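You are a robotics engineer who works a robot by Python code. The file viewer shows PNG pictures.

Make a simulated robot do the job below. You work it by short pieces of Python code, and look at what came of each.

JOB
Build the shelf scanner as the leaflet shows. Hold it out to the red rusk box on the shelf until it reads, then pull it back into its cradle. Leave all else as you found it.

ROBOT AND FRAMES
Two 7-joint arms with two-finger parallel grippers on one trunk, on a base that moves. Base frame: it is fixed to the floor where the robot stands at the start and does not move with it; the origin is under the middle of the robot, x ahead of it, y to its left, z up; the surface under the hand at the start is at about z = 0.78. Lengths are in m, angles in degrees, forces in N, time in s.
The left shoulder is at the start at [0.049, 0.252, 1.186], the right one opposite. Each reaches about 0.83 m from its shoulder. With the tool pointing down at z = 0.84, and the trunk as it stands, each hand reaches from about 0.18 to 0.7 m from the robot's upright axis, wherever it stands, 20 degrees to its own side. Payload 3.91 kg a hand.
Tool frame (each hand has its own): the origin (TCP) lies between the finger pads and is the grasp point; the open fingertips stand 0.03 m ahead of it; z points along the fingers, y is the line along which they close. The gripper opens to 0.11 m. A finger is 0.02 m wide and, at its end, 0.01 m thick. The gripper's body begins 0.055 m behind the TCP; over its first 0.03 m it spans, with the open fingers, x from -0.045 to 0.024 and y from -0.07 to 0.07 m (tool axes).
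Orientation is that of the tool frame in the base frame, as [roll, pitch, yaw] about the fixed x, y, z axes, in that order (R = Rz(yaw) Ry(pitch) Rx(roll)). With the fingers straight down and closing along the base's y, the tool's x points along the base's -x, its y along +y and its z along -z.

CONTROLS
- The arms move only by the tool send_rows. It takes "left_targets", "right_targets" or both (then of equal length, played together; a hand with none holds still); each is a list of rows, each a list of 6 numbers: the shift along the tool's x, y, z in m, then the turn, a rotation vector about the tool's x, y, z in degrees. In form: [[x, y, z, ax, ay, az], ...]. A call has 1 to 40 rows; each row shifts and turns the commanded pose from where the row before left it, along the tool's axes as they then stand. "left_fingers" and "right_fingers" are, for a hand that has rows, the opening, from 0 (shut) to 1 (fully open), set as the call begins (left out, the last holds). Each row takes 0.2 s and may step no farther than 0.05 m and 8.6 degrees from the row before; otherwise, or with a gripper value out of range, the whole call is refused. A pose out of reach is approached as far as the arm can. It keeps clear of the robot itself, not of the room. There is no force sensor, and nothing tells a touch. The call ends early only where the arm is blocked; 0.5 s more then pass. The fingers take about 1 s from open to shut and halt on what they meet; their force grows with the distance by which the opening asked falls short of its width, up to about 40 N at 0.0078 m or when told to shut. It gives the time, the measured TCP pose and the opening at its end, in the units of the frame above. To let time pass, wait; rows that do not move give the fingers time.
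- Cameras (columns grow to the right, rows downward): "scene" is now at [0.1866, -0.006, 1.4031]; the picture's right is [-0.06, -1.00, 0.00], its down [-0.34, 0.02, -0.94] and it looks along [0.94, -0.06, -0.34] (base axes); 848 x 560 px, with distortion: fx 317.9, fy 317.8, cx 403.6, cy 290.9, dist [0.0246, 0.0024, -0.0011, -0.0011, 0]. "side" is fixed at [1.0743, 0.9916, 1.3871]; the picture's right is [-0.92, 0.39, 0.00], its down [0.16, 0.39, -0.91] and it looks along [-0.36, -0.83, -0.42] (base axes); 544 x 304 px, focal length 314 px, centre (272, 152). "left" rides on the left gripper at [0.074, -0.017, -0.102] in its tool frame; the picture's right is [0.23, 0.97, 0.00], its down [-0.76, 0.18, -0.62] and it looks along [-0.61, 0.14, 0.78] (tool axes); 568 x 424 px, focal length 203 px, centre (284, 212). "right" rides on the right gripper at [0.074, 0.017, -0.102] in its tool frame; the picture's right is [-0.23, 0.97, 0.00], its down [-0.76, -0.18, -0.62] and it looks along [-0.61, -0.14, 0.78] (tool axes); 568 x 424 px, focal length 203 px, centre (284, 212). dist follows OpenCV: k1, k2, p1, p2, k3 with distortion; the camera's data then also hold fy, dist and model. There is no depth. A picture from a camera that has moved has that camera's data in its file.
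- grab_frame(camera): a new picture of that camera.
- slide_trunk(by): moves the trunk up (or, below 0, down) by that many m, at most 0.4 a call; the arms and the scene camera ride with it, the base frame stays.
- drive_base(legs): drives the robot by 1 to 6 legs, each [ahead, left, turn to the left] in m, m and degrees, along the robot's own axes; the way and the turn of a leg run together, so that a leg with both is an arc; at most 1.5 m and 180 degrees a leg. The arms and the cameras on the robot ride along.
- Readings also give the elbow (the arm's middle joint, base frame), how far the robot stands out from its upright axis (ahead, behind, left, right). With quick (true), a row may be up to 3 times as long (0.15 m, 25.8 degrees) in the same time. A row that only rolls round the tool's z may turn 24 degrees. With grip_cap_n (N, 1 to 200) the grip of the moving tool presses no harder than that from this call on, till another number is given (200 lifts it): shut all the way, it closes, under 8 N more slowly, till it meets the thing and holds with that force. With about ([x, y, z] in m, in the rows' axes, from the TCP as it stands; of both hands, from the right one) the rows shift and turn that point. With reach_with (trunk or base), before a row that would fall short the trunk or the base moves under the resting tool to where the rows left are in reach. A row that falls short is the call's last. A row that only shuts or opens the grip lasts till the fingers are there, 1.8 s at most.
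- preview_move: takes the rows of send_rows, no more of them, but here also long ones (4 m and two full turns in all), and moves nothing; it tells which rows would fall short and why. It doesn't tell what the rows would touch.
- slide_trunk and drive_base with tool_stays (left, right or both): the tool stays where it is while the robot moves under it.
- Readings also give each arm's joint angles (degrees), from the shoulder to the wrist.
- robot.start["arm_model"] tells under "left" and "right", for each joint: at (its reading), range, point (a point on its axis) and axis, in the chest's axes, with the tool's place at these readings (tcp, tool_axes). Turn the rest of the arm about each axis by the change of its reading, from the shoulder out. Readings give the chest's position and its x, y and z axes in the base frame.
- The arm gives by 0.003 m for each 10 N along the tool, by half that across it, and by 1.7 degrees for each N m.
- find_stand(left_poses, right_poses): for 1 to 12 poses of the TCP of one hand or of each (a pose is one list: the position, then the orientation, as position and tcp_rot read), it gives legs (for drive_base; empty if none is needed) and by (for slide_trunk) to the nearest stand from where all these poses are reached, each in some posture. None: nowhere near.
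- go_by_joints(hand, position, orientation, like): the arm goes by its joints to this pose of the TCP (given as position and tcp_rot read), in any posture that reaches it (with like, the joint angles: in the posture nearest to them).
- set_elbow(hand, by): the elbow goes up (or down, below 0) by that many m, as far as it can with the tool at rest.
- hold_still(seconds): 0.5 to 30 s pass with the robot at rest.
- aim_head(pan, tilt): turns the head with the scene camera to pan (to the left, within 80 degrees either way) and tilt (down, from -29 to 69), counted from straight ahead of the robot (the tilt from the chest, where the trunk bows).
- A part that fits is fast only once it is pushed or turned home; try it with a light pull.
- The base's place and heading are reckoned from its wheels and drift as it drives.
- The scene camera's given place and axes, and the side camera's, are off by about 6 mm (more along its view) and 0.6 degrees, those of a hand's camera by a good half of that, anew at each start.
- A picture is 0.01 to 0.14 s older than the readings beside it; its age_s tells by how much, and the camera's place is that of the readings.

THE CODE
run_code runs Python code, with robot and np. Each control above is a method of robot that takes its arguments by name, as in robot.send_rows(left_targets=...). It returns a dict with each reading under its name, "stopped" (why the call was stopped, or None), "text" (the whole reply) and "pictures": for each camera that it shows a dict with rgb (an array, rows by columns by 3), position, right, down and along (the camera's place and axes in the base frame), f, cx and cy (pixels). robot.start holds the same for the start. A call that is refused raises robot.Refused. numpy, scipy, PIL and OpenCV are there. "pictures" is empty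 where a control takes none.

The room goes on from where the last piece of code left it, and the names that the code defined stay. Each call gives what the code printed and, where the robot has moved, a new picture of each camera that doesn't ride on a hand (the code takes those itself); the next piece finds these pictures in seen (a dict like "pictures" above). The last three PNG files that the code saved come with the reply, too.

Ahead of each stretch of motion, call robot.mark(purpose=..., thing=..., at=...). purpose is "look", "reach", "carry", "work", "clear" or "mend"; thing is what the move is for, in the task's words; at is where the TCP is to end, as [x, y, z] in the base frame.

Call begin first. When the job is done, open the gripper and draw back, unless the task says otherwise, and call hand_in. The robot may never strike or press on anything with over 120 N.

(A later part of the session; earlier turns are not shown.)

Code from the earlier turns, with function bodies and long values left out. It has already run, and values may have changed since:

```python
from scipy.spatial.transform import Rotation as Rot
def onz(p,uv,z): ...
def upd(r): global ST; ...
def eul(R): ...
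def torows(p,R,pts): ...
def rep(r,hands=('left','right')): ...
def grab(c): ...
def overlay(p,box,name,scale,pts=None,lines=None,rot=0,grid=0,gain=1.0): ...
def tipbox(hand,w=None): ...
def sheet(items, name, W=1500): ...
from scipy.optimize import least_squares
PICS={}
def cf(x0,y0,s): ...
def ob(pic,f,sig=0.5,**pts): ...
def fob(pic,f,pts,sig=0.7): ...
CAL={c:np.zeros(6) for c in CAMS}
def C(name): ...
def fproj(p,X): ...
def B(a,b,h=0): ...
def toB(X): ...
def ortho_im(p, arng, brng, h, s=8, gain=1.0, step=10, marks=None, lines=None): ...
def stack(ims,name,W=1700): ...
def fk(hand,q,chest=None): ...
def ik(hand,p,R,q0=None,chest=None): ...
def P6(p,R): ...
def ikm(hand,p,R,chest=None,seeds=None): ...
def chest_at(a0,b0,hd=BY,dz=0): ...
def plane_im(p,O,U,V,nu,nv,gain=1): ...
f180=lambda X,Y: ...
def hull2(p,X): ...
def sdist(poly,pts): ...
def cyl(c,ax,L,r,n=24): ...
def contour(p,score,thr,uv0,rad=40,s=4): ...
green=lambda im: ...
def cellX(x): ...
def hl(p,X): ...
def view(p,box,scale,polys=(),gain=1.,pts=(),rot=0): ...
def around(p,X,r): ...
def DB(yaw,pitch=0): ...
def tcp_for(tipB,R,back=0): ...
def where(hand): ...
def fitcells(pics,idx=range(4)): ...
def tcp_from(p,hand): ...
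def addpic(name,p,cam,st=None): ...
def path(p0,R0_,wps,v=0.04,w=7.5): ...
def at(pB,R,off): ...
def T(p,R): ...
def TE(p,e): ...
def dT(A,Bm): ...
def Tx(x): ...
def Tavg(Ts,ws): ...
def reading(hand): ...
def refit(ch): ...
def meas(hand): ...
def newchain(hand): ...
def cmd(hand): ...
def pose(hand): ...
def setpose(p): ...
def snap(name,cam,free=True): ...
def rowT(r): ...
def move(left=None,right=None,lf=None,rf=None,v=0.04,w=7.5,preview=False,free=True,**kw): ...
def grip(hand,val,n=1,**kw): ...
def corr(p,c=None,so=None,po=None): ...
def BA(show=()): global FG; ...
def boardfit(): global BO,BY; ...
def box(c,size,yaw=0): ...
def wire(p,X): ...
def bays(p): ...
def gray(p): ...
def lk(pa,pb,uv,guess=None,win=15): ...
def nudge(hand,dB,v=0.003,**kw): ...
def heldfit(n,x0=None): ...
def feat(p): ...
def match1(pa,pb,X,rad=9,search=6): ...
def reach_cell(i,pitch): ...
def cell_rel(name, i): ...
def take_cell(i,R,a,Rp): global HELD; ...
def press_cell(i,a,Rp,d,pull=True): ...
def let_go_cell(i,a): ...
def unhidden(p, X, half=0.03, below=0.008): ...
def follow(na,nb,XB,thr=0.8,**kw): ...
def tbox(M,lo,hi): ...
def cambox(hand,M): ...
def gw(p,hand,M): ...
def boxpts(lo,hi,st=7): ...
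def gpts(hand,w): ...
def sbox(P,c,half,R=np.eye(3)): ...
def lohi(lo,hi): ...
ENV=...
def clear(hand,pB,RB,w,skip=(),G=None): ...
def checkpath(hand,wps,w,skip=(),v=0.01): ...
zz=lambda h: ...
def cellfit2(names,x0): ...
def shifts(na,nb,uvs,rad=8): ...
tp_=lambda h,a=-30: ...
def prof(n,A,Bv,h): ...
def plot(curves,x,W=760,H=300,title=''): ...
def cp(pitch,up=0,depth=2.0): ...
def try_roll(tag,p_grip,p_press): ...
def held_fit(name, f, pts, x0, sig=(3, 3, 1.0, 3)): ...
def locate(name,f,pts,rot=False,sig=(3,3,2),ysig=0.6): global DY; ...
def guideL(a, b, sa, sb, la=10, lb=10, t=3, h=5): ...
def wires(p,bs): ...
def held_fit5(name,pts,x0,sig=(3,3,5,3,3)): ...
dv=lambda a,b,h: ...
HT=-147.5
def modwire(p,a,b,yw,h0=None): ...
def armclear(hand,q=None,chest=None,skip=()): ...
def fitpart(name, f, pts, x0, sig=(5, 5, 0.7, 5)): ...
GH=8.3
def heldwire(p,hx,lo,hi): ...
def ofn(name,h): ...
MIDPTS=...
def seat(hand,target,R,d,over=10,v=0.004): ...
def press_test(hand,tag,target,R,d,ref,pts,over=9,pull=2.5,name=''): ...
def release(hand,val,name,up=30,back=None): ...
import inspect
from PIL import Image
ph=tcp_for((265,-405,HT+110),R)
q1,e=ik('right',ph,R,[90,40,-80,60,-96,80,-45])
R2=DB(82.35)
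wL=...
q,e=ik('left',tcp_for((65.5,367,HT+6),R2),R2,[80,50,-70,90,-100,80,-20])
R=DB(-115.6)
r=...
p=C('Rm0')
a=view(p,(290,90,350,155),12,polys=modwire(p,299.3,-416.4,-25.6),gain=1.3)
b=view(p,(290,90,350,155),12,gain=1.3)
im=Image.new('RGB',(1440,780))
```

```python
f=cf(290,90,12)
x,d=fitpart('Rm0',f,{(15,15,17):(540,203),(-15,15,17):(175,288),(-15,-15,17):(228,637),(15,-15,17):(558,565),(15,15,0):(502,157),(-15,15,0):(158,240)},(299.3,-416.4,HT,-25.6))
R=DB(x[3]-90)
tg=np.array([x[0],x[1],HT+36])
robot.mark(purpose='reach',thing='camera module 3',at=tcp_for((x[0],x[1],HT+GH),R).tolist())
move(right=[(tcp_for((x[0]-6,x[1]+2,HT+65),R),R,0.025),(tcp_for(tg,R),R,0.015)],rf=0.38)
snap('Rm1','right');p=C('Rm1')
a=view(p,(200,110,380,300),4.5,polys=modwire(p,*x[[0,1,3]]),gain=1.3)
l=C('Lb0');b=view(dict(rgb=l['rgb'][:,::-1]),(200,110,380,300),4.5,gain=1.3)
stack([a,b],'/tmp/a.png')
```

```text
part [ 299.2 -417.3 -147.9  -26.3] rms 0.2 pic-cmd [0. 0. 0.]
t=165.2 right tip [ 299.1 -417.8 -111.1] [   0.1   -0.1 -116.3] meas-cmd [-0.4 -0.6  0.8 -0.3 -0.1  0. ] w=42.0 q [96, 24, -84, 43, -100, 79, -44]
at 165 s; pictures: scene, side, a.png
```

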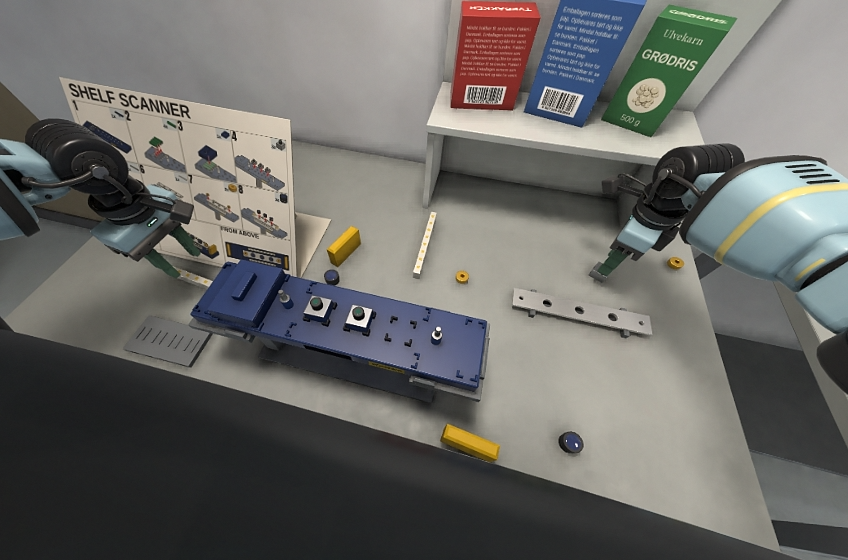

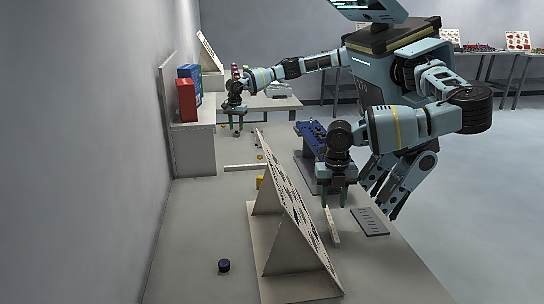

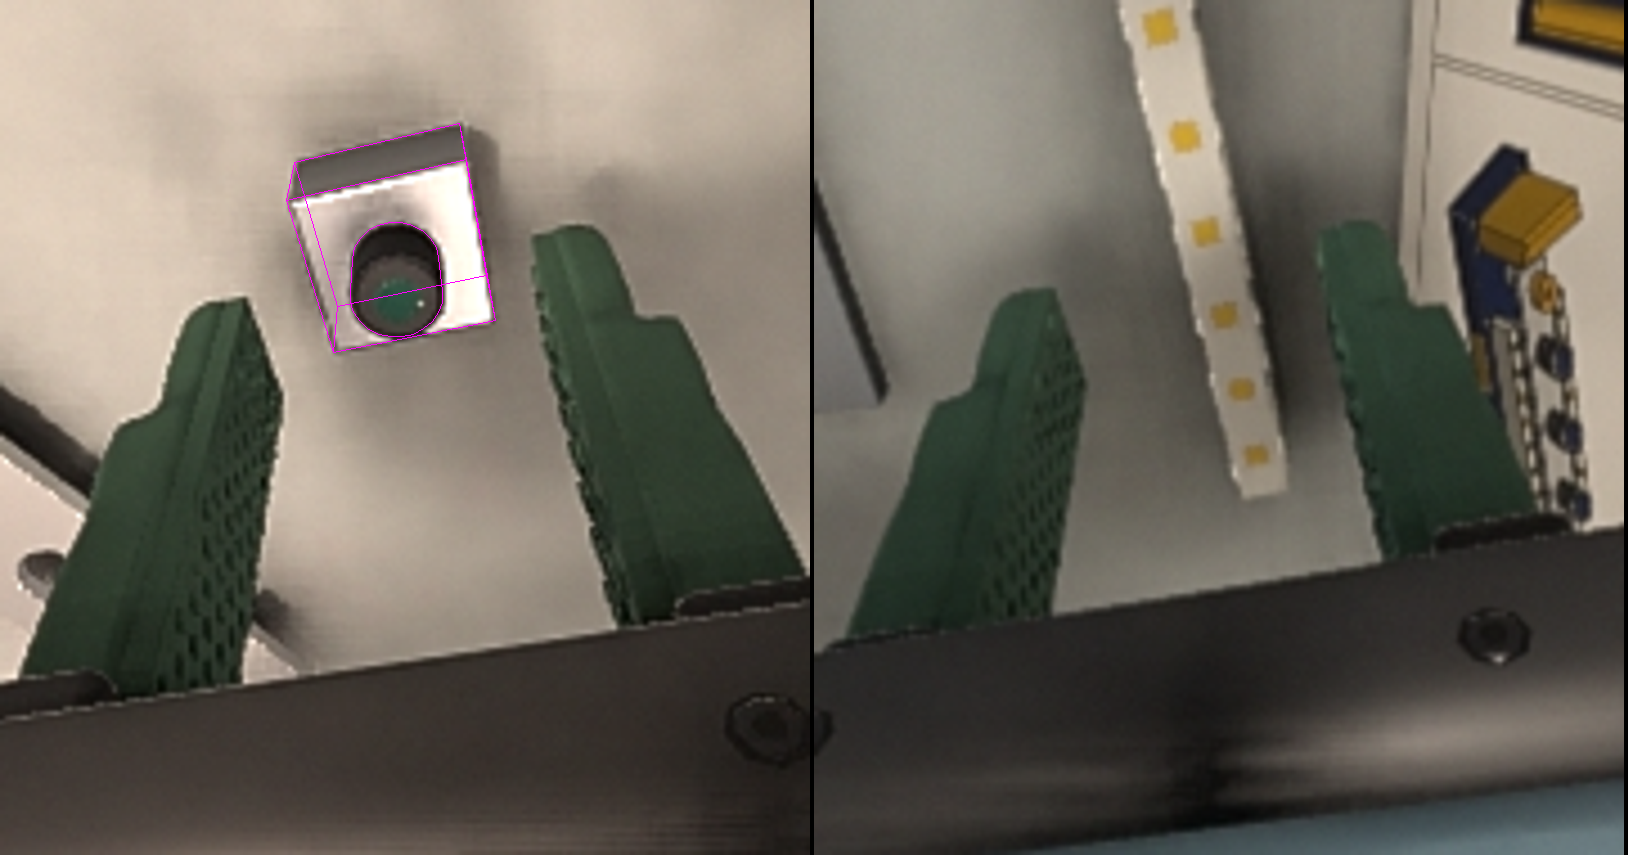

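```python
l=C('Lb0');p=C('Rm1')
Ls=[(142.5,240.5),(216.5,251),(370,273.5),(424.5,281)];Rs=[(126,303),(188,295),(370.5,271.5),(463,260)]
ims=[]
for q,S in((l,Ls),(p,Rs)):
    for u,v in S:
        ims.append(view(q,(int(u)-16,int(v)-12,int(u)+16,int(v)+12),13,gain=3.5))
stack(ims,'/tmp/a.png')
ims=[]
for q,S in((l,[(254,162),(315,177)]),(p,[(254,178),(320,162)])):
    for u,v in S:
        ims.append(view(q,(int(u)-16,int(v)-8,int(u)+16,int(v)+28),13,gain=1.6))
stack(ims,'/tmp/b.png')
```

```text
at 165 s; pictures: a.png, b.png
```

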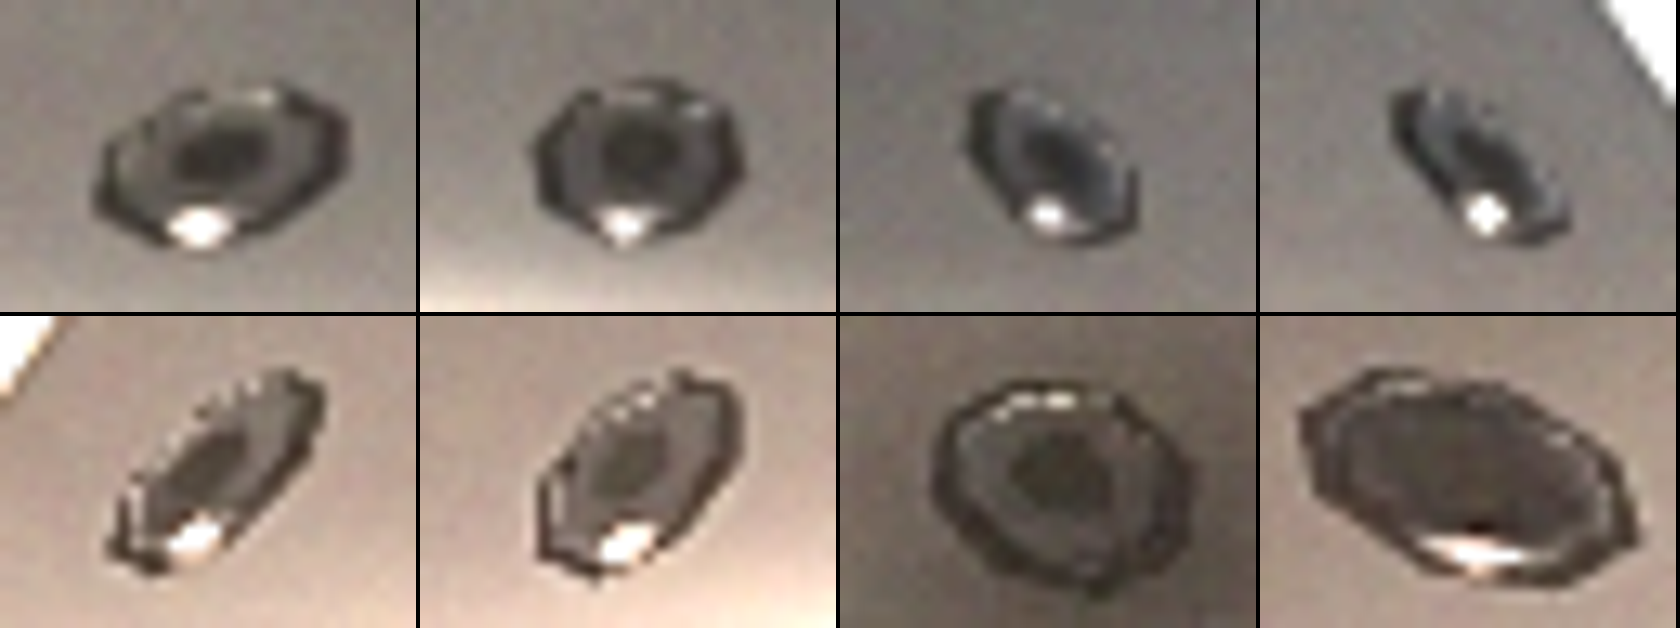

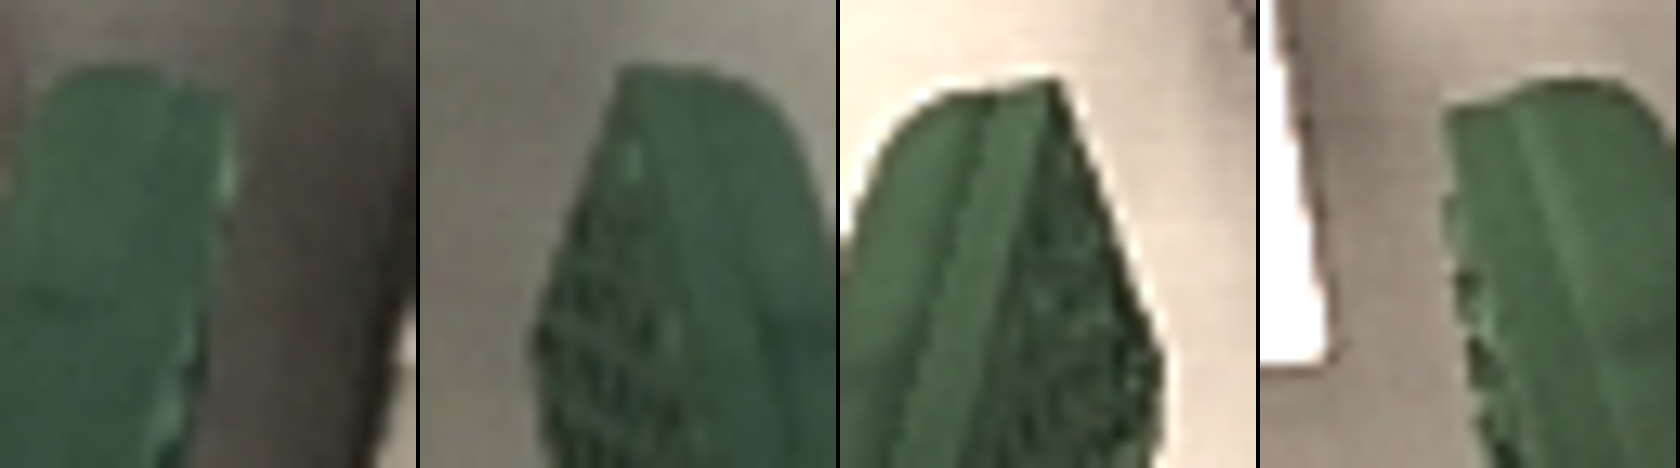

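```python
def pk(c,X,Y,du=16,dv=12,s=13): return np.array([int(c[0])-du+X/s,int(c[1])-dv+Y/s])
Lp=[pk(Ls[0],222,160),pk(Ls[1],640-420,155),pk(Ls[2],1052-840,160),pk(Ls[3],1483-1260,162)]
Rp=[pk(Rs[0],210,470-316),pk(Rs[1],630-420,470-316),pk(Rs[2],1060-840,477-316),pk(Rs[3],1468-1260,470-316)]
Lt=[pk((254,162),238,95,dv=8),pk((315,177),622-420,64,dv=8),pk((315,177),528-420,345,dv=8)]
Rt=[pk((254,178),1058-840,75,dv=8),pk((320,162),1440-1260,106,dv=8),pk((254,178),1165-840,360,dv=8)]
def tp_(p,X): tp,tR=p['tcp'];return fproj(p,tp+np.array(X,float)@tR.T/1000)
wl,wr=41.6,42.0
def res(x):
    cr=x[:6];sx,sz,y1,y2,tx,tz,dw,tx2=x[6:]
    l=C('Lb0');p=corr(PICS['Rm1'],c=cr)
    S=[(sx,-y2,sz),(sx,-y1,sz),(sx,y1,sz),(sx,y2,sz)]
    r=[(tp_(l,S)-Lp)/0.4,(tp_(p,S)-Rp)/0.4,(tp_(l,[(tx,-wl/2-dw,tz),(tx,wl/2+dw,tz),(tx2,wl/2+dw,tz)])-Lt)/0.35,(tp_(p,[(tx,-wr/2-dw,tz),(tx,wr/2+dw,tz),(tx2,-wr/2-dw,tz)])-Rt)/0.35]
    return np.r_[np.concatenate([q.ravel() for q in r]),(cr-CAL['right'])/[.002,.002,.002,.004,.004,.004],(tz-29)/1,dw/0.5,(tx+tx2)/1]
s=least_squares(res,np.r_[CAL['right'],24,-60,17,36,10,29,0,-10],x_scale=np.r_[[1e-3]*6,[1]*8])
print(np.round(s.x[:6],4),np.round(s.x[6:],2));print(np.round(s.fun,1));print(np.round(res(np.r_[CAL['right'],s.x[6:]]),1))
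J=s.jac;print(np.round(np.sqrt(np.diag(np.linalg.inv(J.T@J)))[:6],4))
```

```text
[-0.0017 -0.0018  0.0072 -0.0052 -0.0092 -0.0011] [ 23.12 -64.11  25.72  46.88   9.58  29.63   0.81  -9.74]
[ 0.1 -0.1  0.4  0.4  0.8  0.5 -0.5 -0.1  0.2 -0.7  0.1 -0.3 -0.   0.4  0.5 -0.   1.   0.7  0.5 -0.1 -0.7 -1.4 -0.7 -0.2 -0.4  0.2 -0.5  1.2  0.2
 -0.3  0.  -1.2 -0.7  0.6  0.6  1.6 -0.2]
[ 0.1 -0.1  0.4  0.4  0.8  0.5 -0.5 -0.1 -0.1 -3.1  0.9 -3.   1.8 -2.6  1.7 -3.   1.   0.7  0.5 -0.1 -0.7 -1.4 -0.5 -0.  -0.3  0.8 -0.6  1.6  0.
  0.   0.   0.   0.   0.   0.6  1.6 -0.2]
[0.0002 0.0002 0.0001 0.002  0.0021 0.0016]
at 165 s; pictures: none, as the robot has not moved
```

```python
CAL['right']=s.x[:6].copy()
p=C('Rm1')
a=view(p,(255,130,320,195),12,polys=modwire(p,*x[[0,1,3]]),gain=1.1);b=view(p,(255,130,320,195),12,gain=1.1)
stack([a,b],'/tmp/a.png')
```

```text
at 165 s; pictures: a.png
```

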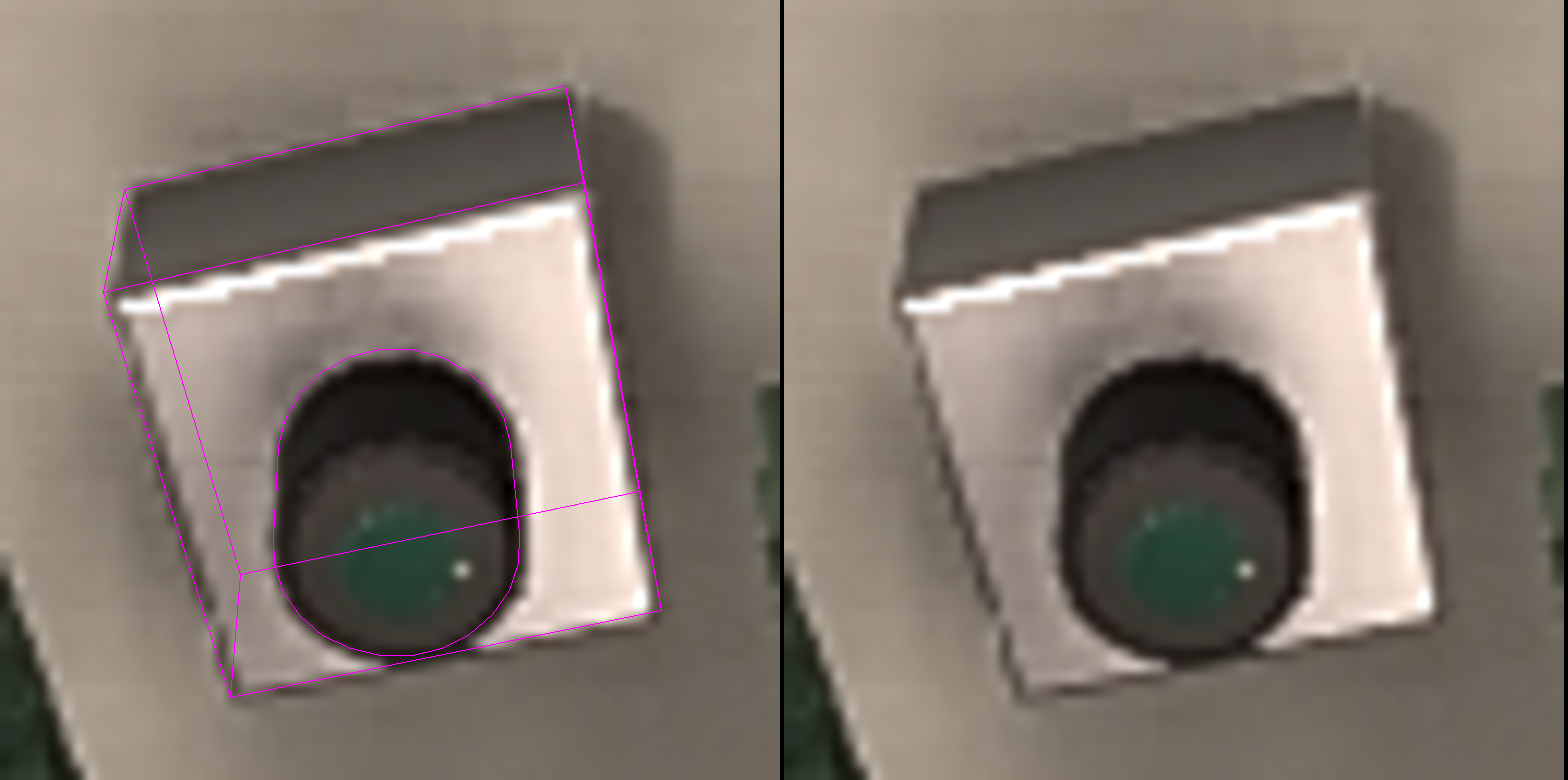

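```python
f=cf(255,130,12)
x,d=fitpart('Rm1',f,{(15,15,17):(586,194),(-15,15,17):(114,298),(-15,-15,17):(238,700),(15,-15,17):(656,616),(15,15,0):(572,90),(-15,15,0):(132,190)},x)
R=DB(x[3]-90)
tg=np.array([x[0],x[1],x[2]+GH])-d
move(right=[(tcp_for(tg,R),R,0.012)])
grip('right',0.0)
snap('Rm2','right',False);p=C('Rm2')
a=view(p,(240,140,340,240),8,polys=modwire(p,*x[[0,1,3]]),gain=1.3);b=view(p,(240,140,340,240),8,gain=1.3)
stack([a,b],'/tmp/a.png')
```

```text
part [ 298.9 -418.  -148.3  -26.8] rms 0.27 pic-cmd [-0.1 -0.1  0.1]
t=166.2 right tip [ 298.9 -417.4 -140.2] [  -0.     0.1 -116.7] meas-cmd [-0.4  1.3 -0.4  0.2 -0.   0.1] w=42.0 q [94, 21, -84, 37, -99, 76, -47]
t=166.7 right grip w=28.9 meas-cmd [-0.5  0.5 -0.5  0.1 -0.   0.1] None
at 167 s; pictures: scene, side, a.png
```

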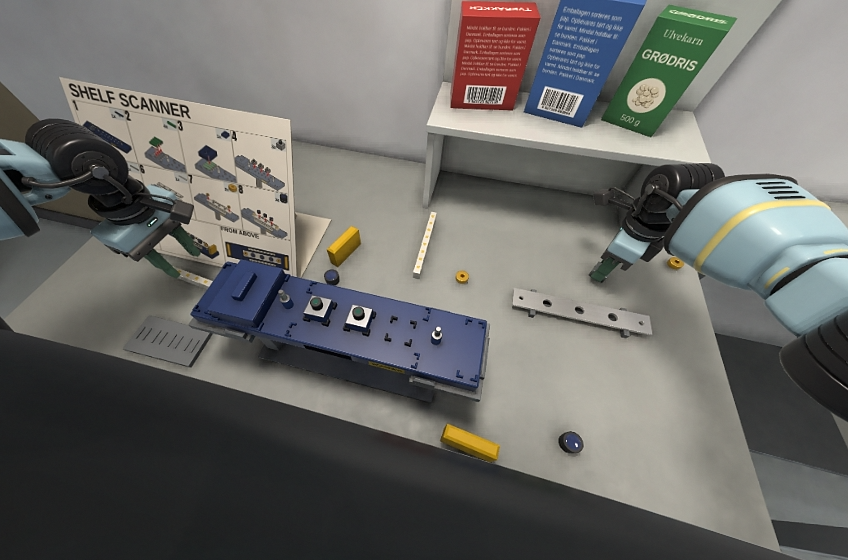

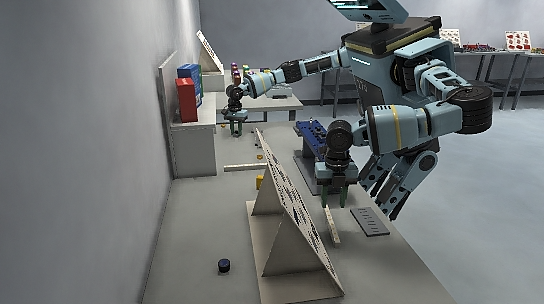

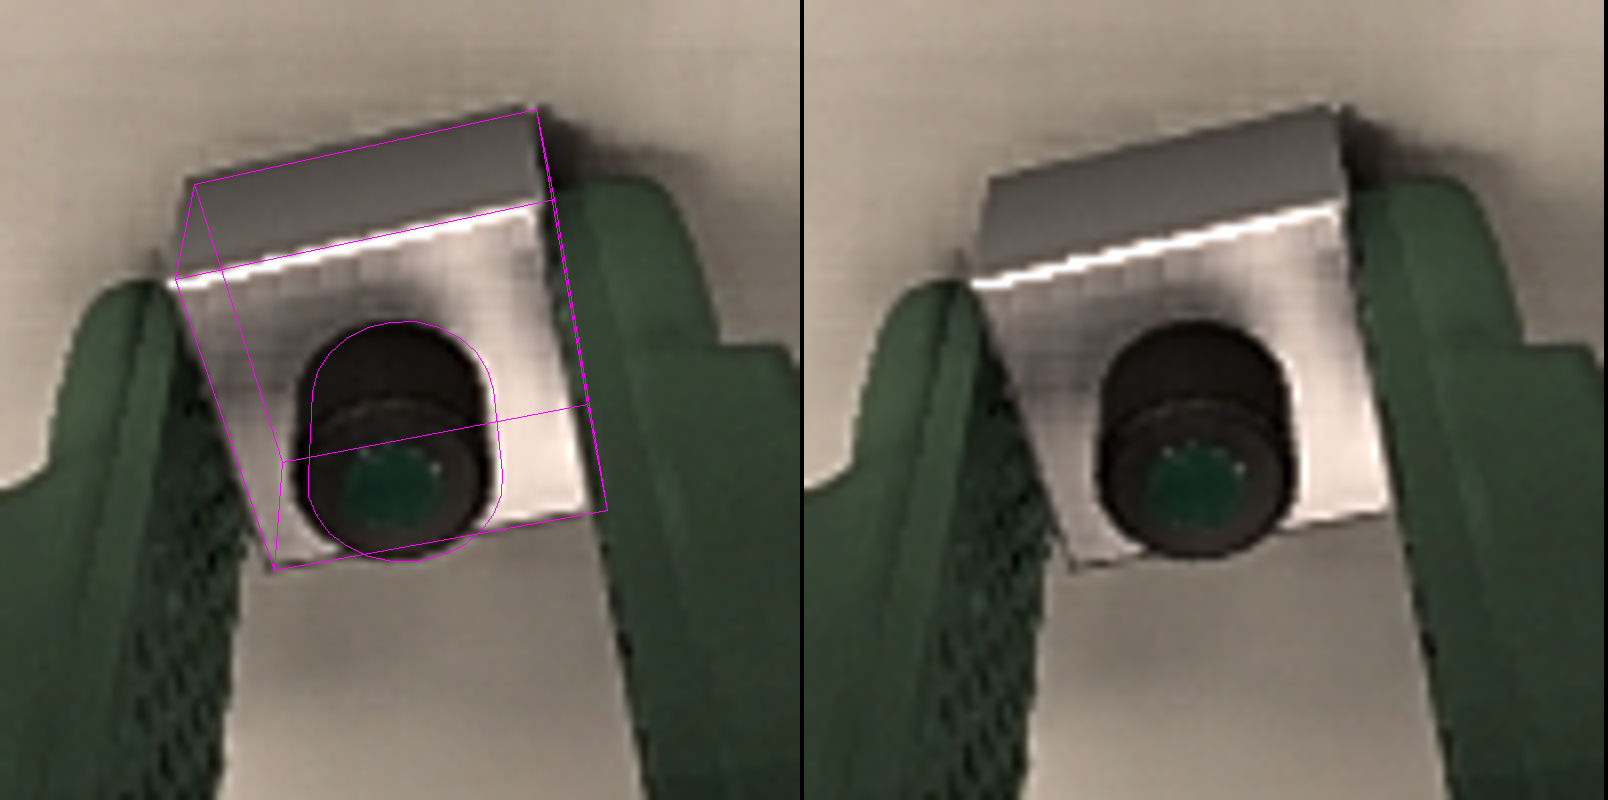

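```python
f=cf(240,140,8)
# tool axes: x toward the camera, y to picture's right, z down; origin bottom centre
hx=held_fit('Rm2',f,{(15,15,-17):(540,198),(15,-15,-17):(166,282),(-15,-15,-17):(270,571),(-15,15,-17):(590,512),(15,15,0):(528,104),(15,-15,0):(186,178)},(0,0,37.3,0))
HELD=hx[:3]/1000
R=DB(-116.7);R2=DB(-180)
wR=[(tcp_for((295,-416,HT+50),R),R,0.025),(tcp_for((200,-330,20),DB(-135)),DB(-135)),(tcp_for((60,-130,85),DB(-168)),DB(-168)),(tcp_for((8,-64,68),R2),R2),(at((0,-60,14),R2,HELD),R2,0.018)]
checkpath('right',wR,29)
move(right=wR,preview=True)
```

```text
held [-0.7   0.12 36.47  0.17] rms 0.48
least room 15.5 guides tip row 19 of 20 [28, 20, 31, 51, 77, 99, 99, 99, 99, 91, 77, 69, 70, 58, 48, 36, 29, 21, 17, 15]
20 rows: every row is in reach
at 167 s; pictures: scene, side
```

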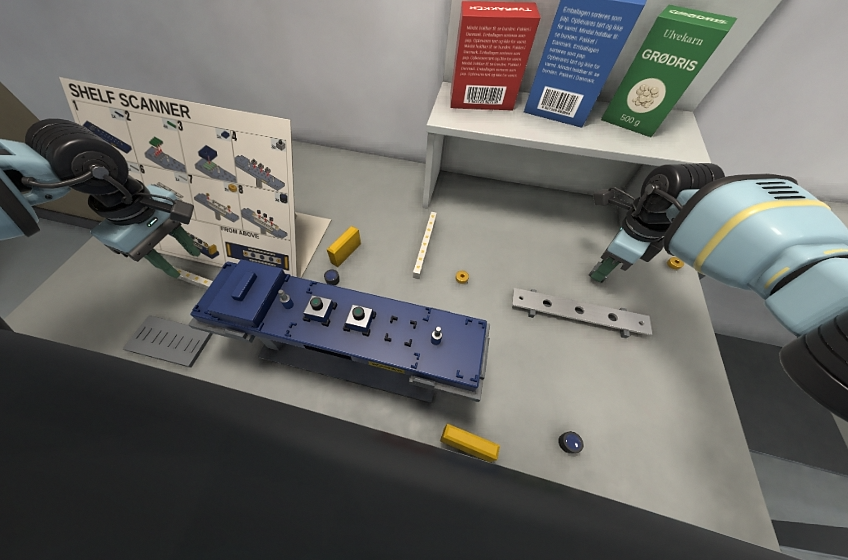

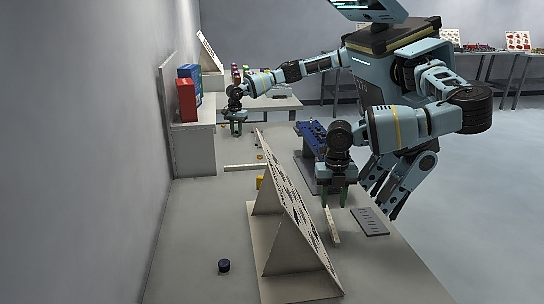

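```python
robot.mark(purpose='carry',thing='camera module 3',at=at((0,-60,0),R2,HELD).tolist())
move(right=wR)
snap('Rm3','right')
d=follow(['Lm2','Lm4','Ln2','Ln3p'],'Rm3',MIDPTS,0.7)
p=C('Rm3')
print(MIDPTS)
a=view(p,(130,100,460,290),5,pts=fproj(p,np.array([B(*q) for q in MIDPTS])),polys=heldwire(p,hx,(-15,-15,-17),(15,15,0)),gain=1.5);a.save('/tmp/a.png')
```

```text
t=171.1 right tip [  0.2 -60.3  21. ] [   0.     0.  -179.9] meas-cmd [-0.6 -1.  -0.8 -0.1 -0.1  0.2] w=28.9 q [106, 2, -88, 105, -95, 93, 101]
5 pts seen tip [  1.1 -57.5  22.5] true-cmd [ 0.78  2.88  1.48  0.01 -0.06  0.33] rms 0.44
[(-17.1, 77.1, 6), (-17.1, 42.9, 6), (-17.1, 17.1, 6), (-17.1, -17.1, 6), (-17.1, -42.9, 6), (-17.1, -77.1, 6), (17.1, 77.1, 6), (17.1, 42.9, 6), (17.1, 17.1, 6), (17.1, -17.1, 6), (17.1, -42.9, 6), (17.1, -77.1, 6), (-46, 91, 4), (-46, -91, 4), (-29, 91, 4), (-29, -91, 4), (29, 91, 4), (29, -91, 4), (46, 91, 4), (46, -91, 4), (0, 110, 20), (0, -110, 20)]
at 171 s; pictures: scene, side, a.png
```

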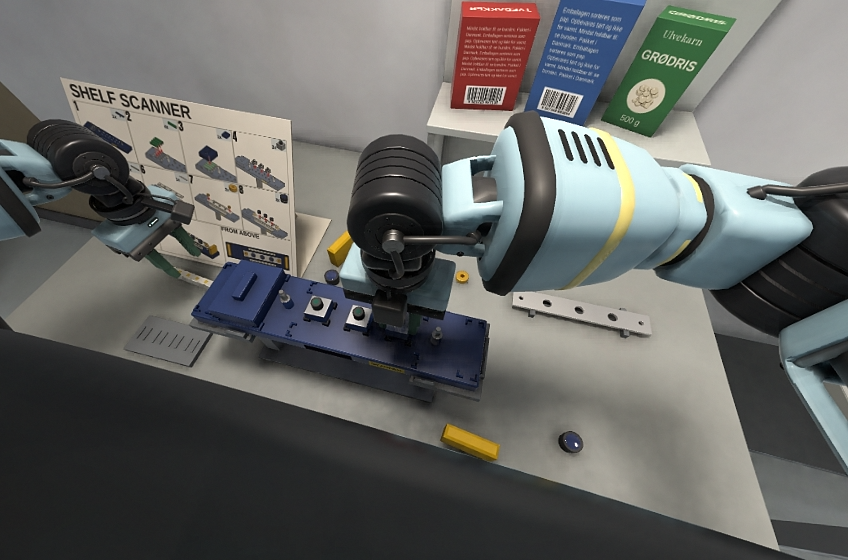

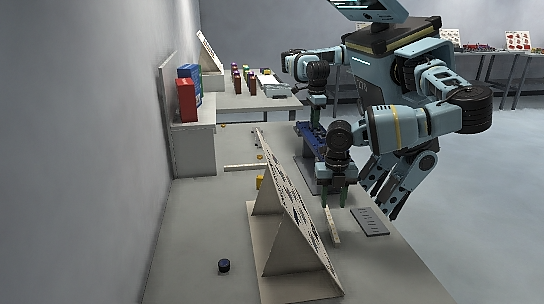

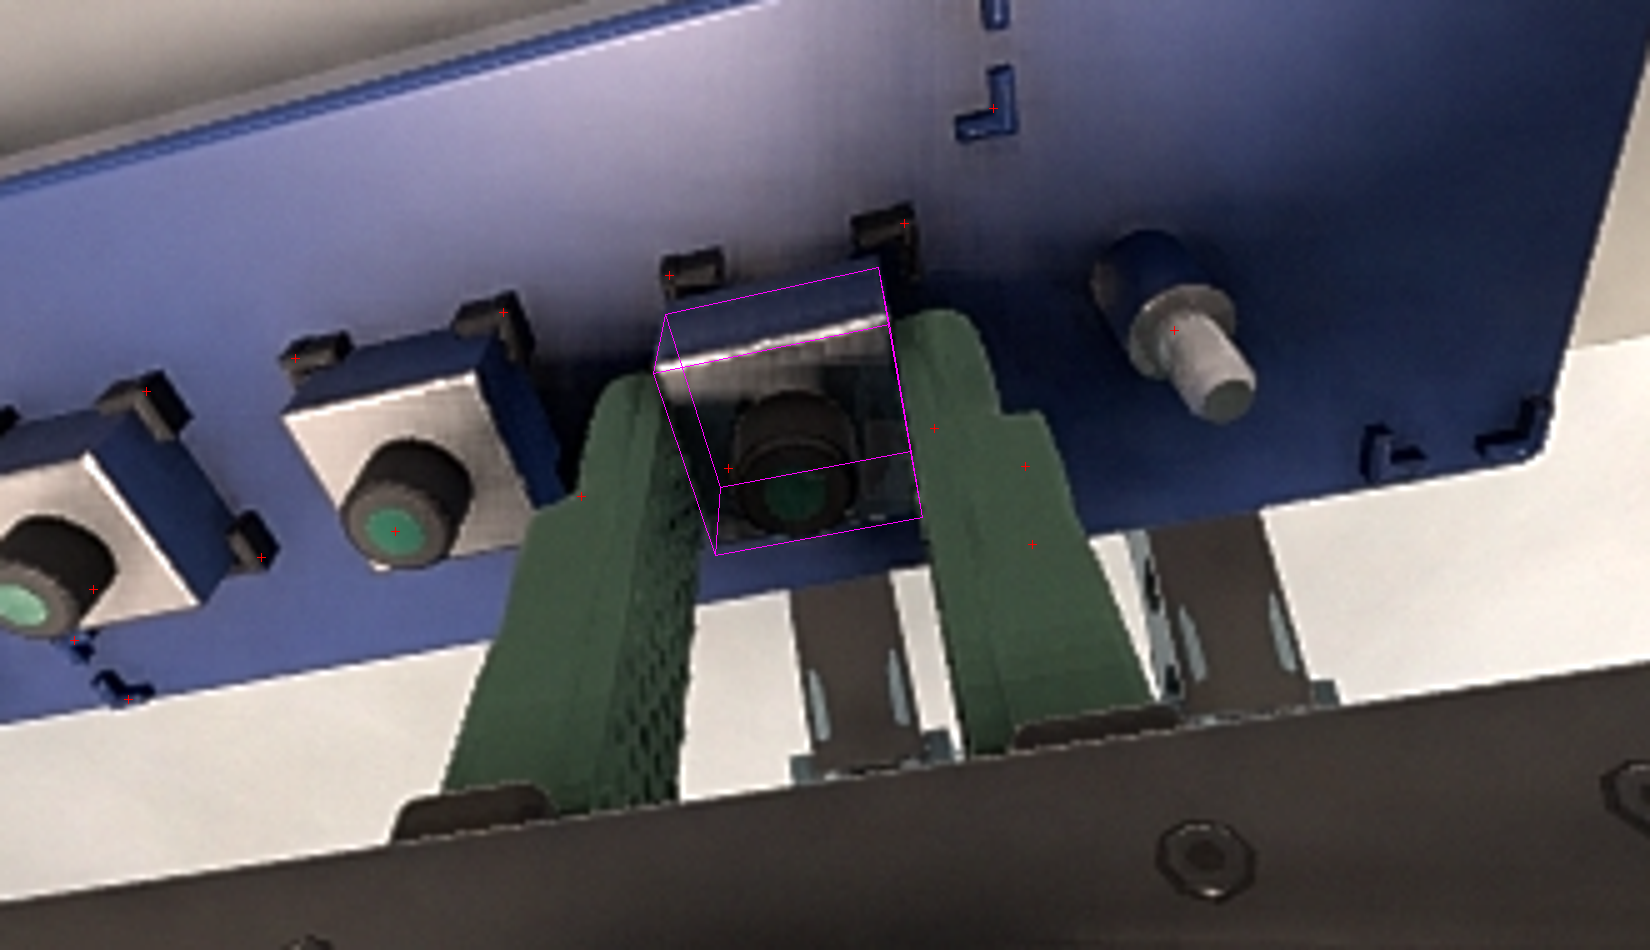

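```python
f=cf(130,100,5)
for nm,uv in (('m0 +',(283,412)),('m0 -',(477,370)),('m60 -',(90,452)),('m60 near -',(201,606)),('m0 near +',(376,571))):
    print(nm,np.round(toB(onz(p,f(*uv),B(0,0,19.7)[2])),1))
print('post',np.round(toB(onz(p,f(1225,400),B(0,0,38)[2])),1),'barrel',np.round(toB(onz(p,f(393,531),B(0,0,31.7)[2])),1))
hx=held_fit('Rm3',f,{(15,15,-17):(888,315),(15,-15,-17):(653,367),(-15,-15,-17):(716,548),(-15,15,-17):(921,510),(15,15,0):(876,258),(15,-15,0):(666,308)},(0,0,37.3,0))
tp,tR=p['tcp'];print(toB(tp+tR@hx[:3]/1000))
q=C('Ln3p');g=cf(240,130,6)
for nm,uv in (('m0 +',(668,303)),('m0 -',(897,350)),('m0 near +',(585,487))):
    print(nm,np.round(toB(onz(q,g(*uv),B(0,0,19.7)[2])),1))
```

```text
m0 + [15.1 14.5 19.7]
m0 - [ 15.2 -15.5  19.7]
m60 - [15.3 46.1 19.7]
m60 near - [-15.7  47.3  19.7]
m0 near + [-15.1  15.1  19.7]
post [  -0.5 -110.6   38. ] barrel [-0.6  1.1 31.7]
held [-0.04  0.19 37.43 -0.15] rms 0.19
[  1.0287 -57.6531  14.0583]
m0 + [15.1 14.1 19.7]
m0 - [ 15.3 -15.5  19.7]
m0 near + [-13.   12.9  19.7]
at 171 s; pictures: none, as the robot has not moved
```

```python
HELD=hx[:3]/1000;R=DB(-180.15)
move(right=[(at(np.array((0.1,-60.3,8.5))-d,R,HELD),R,0.004)])
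snap('Rm4','right')
d=follow(['Rm3'],'Rm4',MIDPTS+[(15,15,19.7),(15,-15,19.7),(15,45,19.7),(0,0,31.7),(0,60,31.7)],0.8)
p=C('Rm4');tp,tR=p['tcp'];print(toB(tp+tR@HELD))
a=view(p,(180,110,400,240),7,pts=fproj(p,np.array([B(*q) for q in MIDPTS])),polys=heldwire(p,hx,(-15,-15,-17),(15,15,0)),gain=1.7);a.save('/tmp/a.png')
```

```text
t=171.9 right tip [ -0.5 -63.   15.4] [  0.    0.  179.9] meas-cmd [ 1.2  0.2  0.1 -0.  -0.1  0.3] w=28.9 q [106, 3, -88, 105, -95, 93, 101]
21 pts seen tip [  0.4 -60.2  17.4] true-cmd [ 0.9   2.87  2.02 -0.04 -0.06  0.57] rms 0.28
[  0.3747 -60.3744   8.9938]
at 172 s; pictures: scene, side, a.png
```

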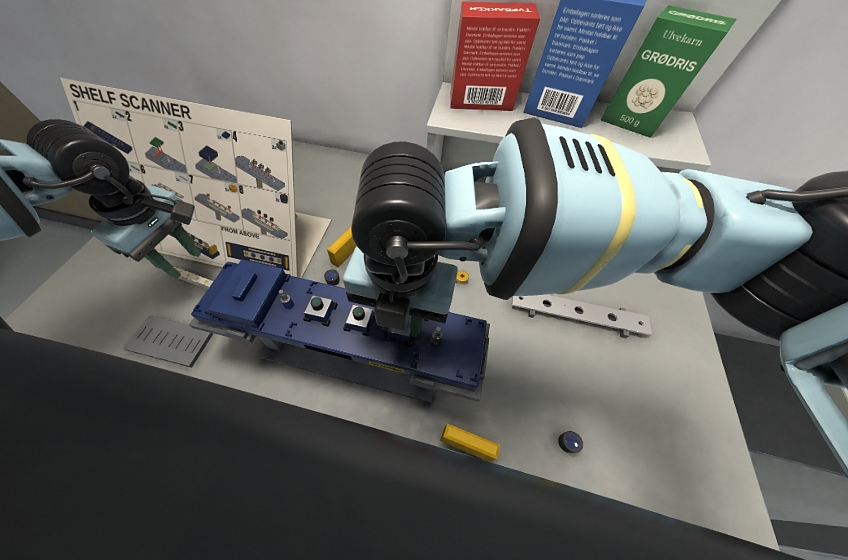

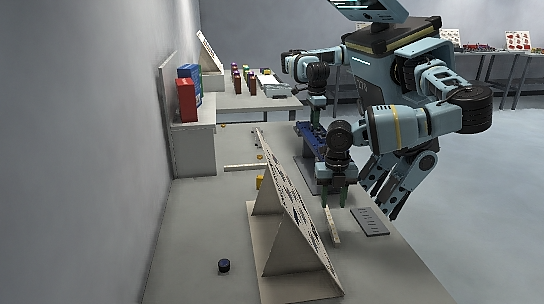

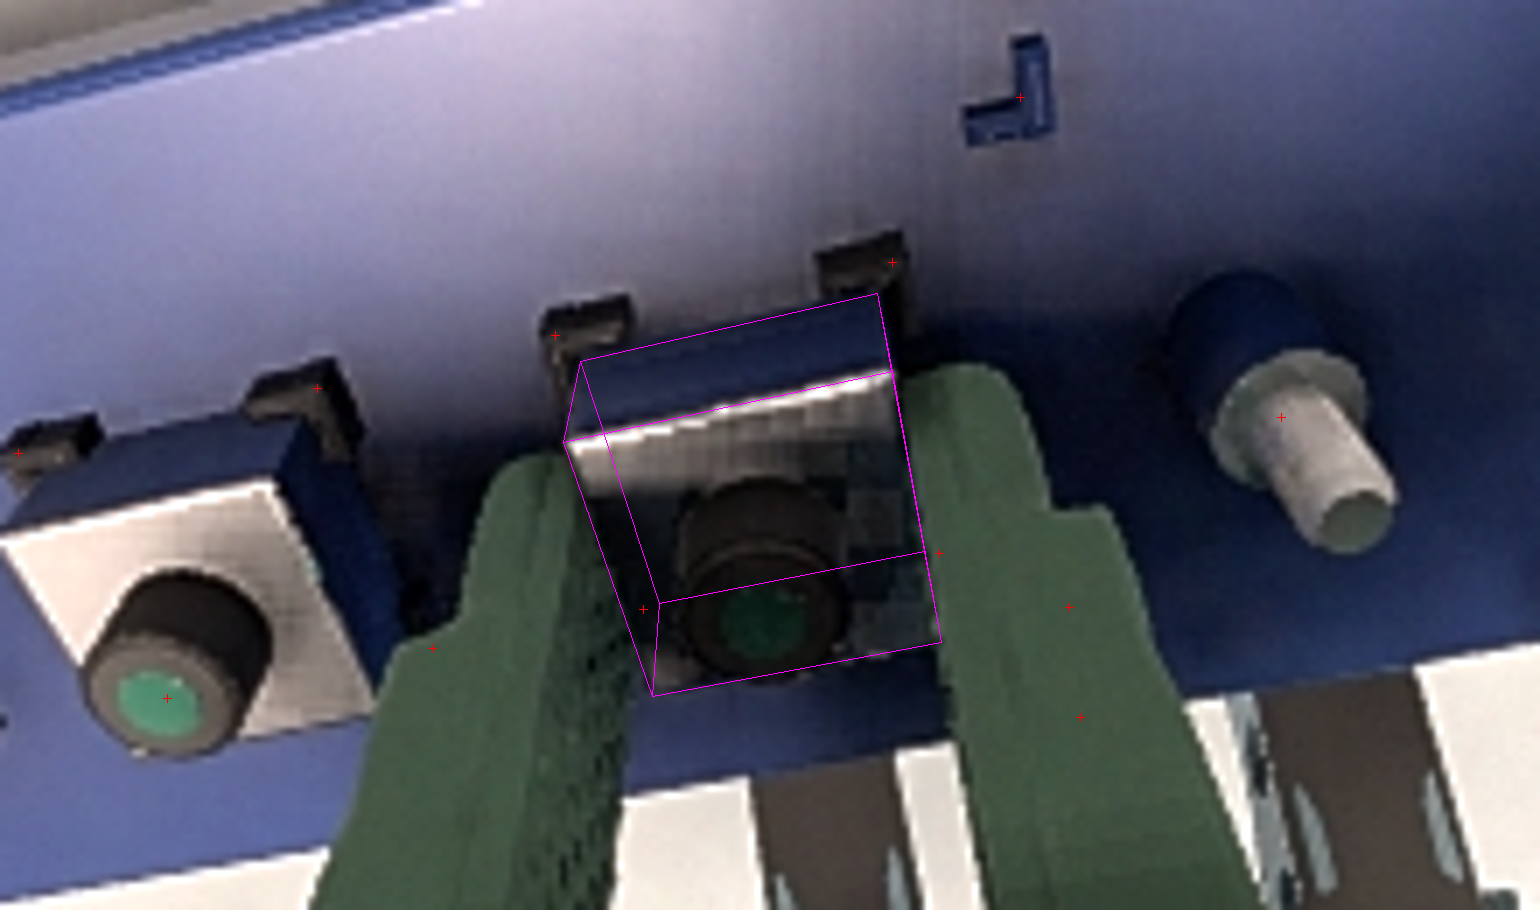

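```python
PTS3=MIDPTS+[(15,15,19.7),(15,-15,19.7),(15,45,19.7),(0,0,31.7),(0,60,31.7)]
x=press_test('right','Rm5',(0.2,-60.3,0),DB(-180.3),d,['Rm4'],PTS3,over=7,pull=0,name='camera module 3')
p=C('Rm5p')
a=view(p,(140,120,400,250),6,polys=modwire(p,0,-60,0,2.7)+modwire(p,0,0,0,2.7),gain=1.7);a.save('/tmp/a.png')
```

```text
t=173.1 right tip [ -0.7 -63.   -0.6] [  0.    0.  179.7] meas-cmd [ 0.4  0.9 11.1  0.1 -0.3 -0.1] w=28.9 q [106, 3, -89, 105, -96, 92, 102]
21 pts seen tip [  0.1 -59.6  12.7] true-cmd [ 0.6   3.36 13.26  0.03 -0.33  0.27] rms 0.19
  pressed at [  0.1 -59.8   4.2] force ~37 N
at 173 s; pictures: scene, side, a.png
```

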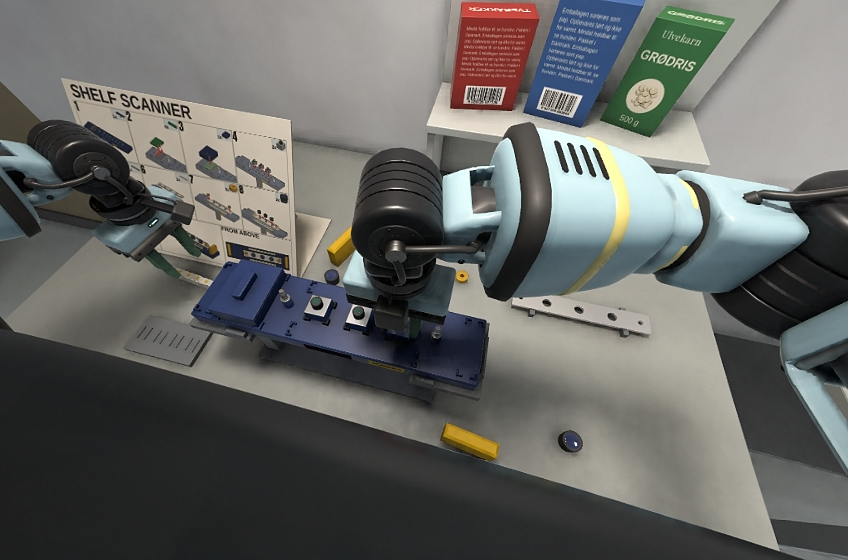

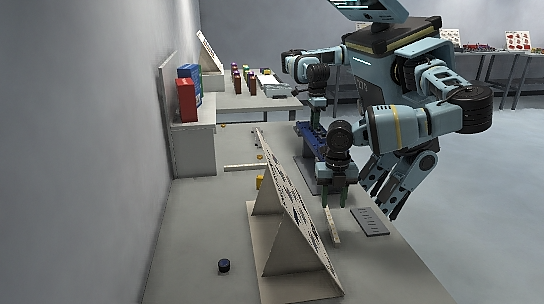

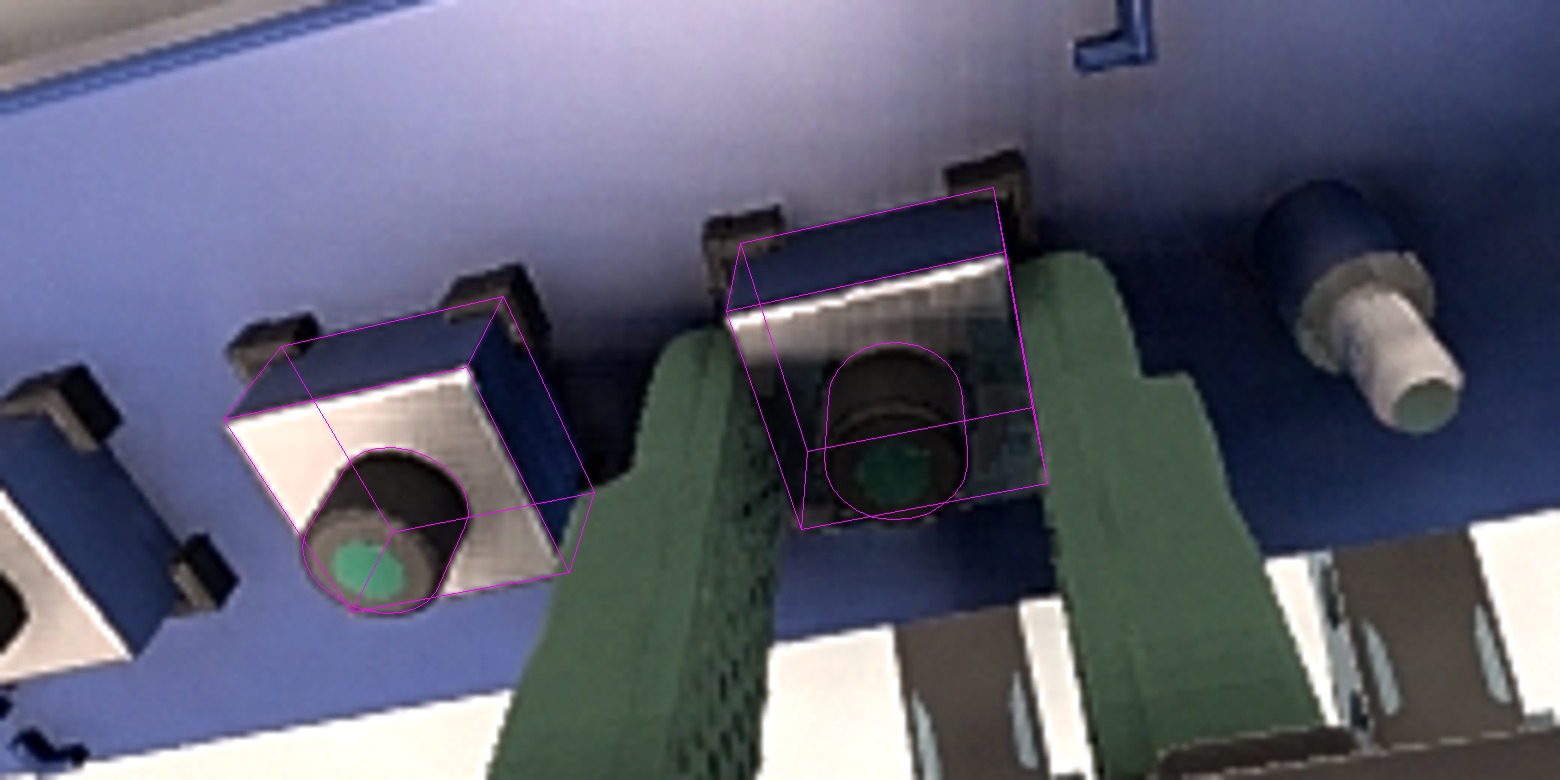

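```python
a=ortho_im(C('Rm5p'),(-25,25),(-85,85),19.7,9,gain=1.6,step=15)
b=ortho_im(C('Ln3p'),(-25,25),(-85,85),19.7,9,gain=1.9,step=15)
stack([a,b],'/tmp/a.png')
```

```text
at 173 s; pictures: a.png
```

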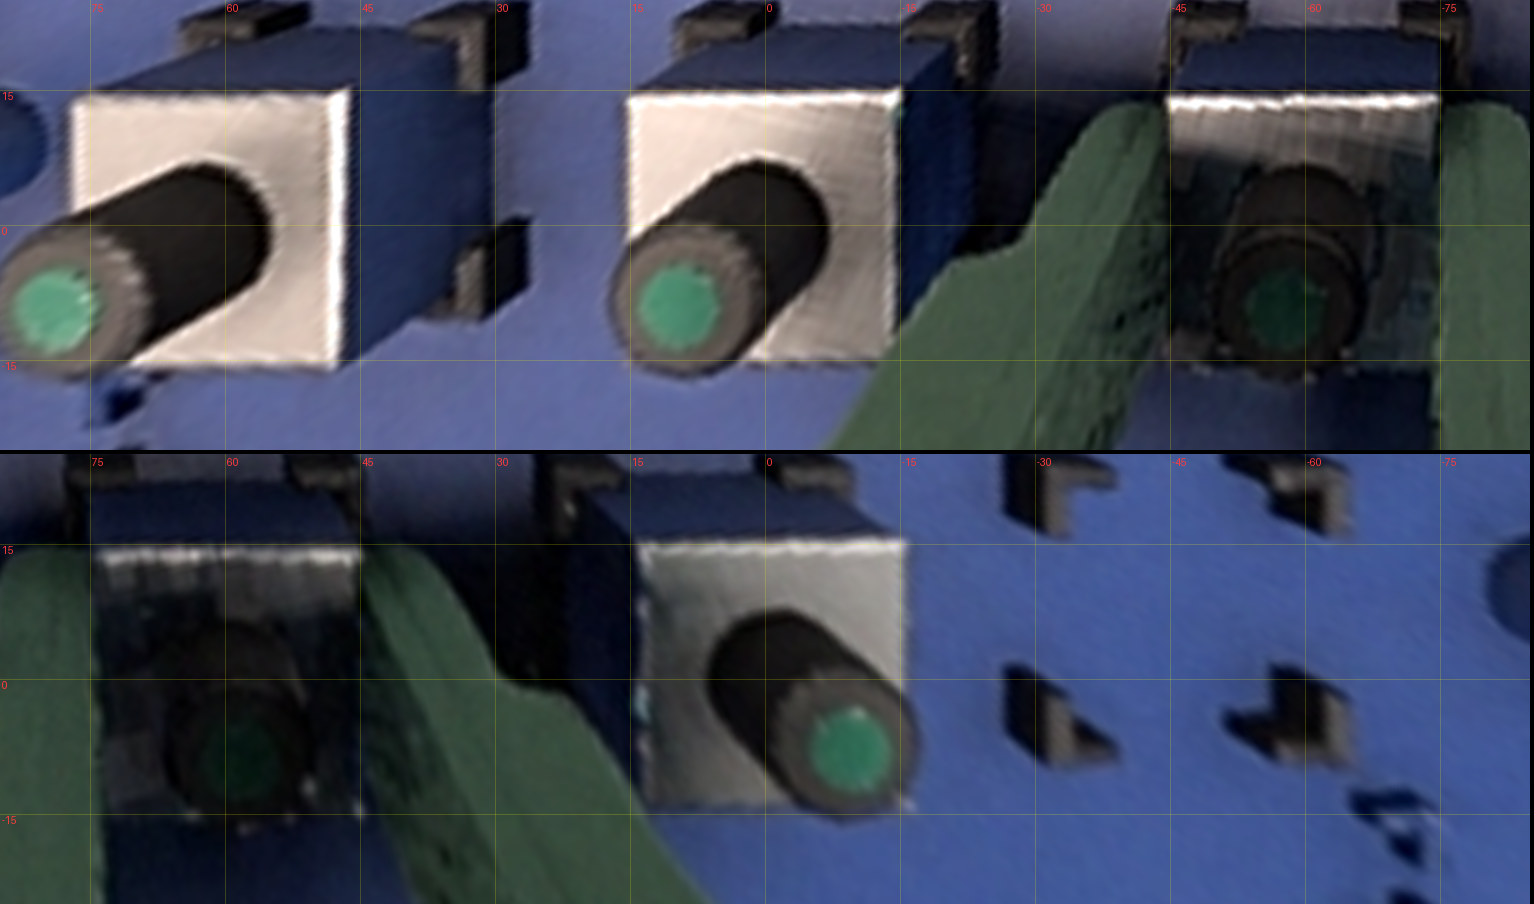

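```python
release('right',0.38,'camera module 3')
ENV['m-60']=lohi((-15,-75,0),(15,-45,32))
p=C('Rm0')
a=view(p,(80,10,310,240),6,gain=1.0);a.save('/tmp/a.png')
p=C('Lb0')
a=view(p,(250,15,330,230),6,gain=1.3);a.save('/tmp/b.png')
```

```text
t=173.7 right tip [ -0.7 -63.    9.5] [  0.    0.  179.7] meas-cmd [ 0.7  1.1  1.1  0.  -0.2 -0. ] w=28.9 q [106, 3, -89, 105, -95, 92, 102]
t=174.2 right grip w=41.5 meas-cmd [ 0.   1.1  0.9 -0.2 -0.  -0. ] None
at 174 s; pictures: scene, side, a.png, b.png
```

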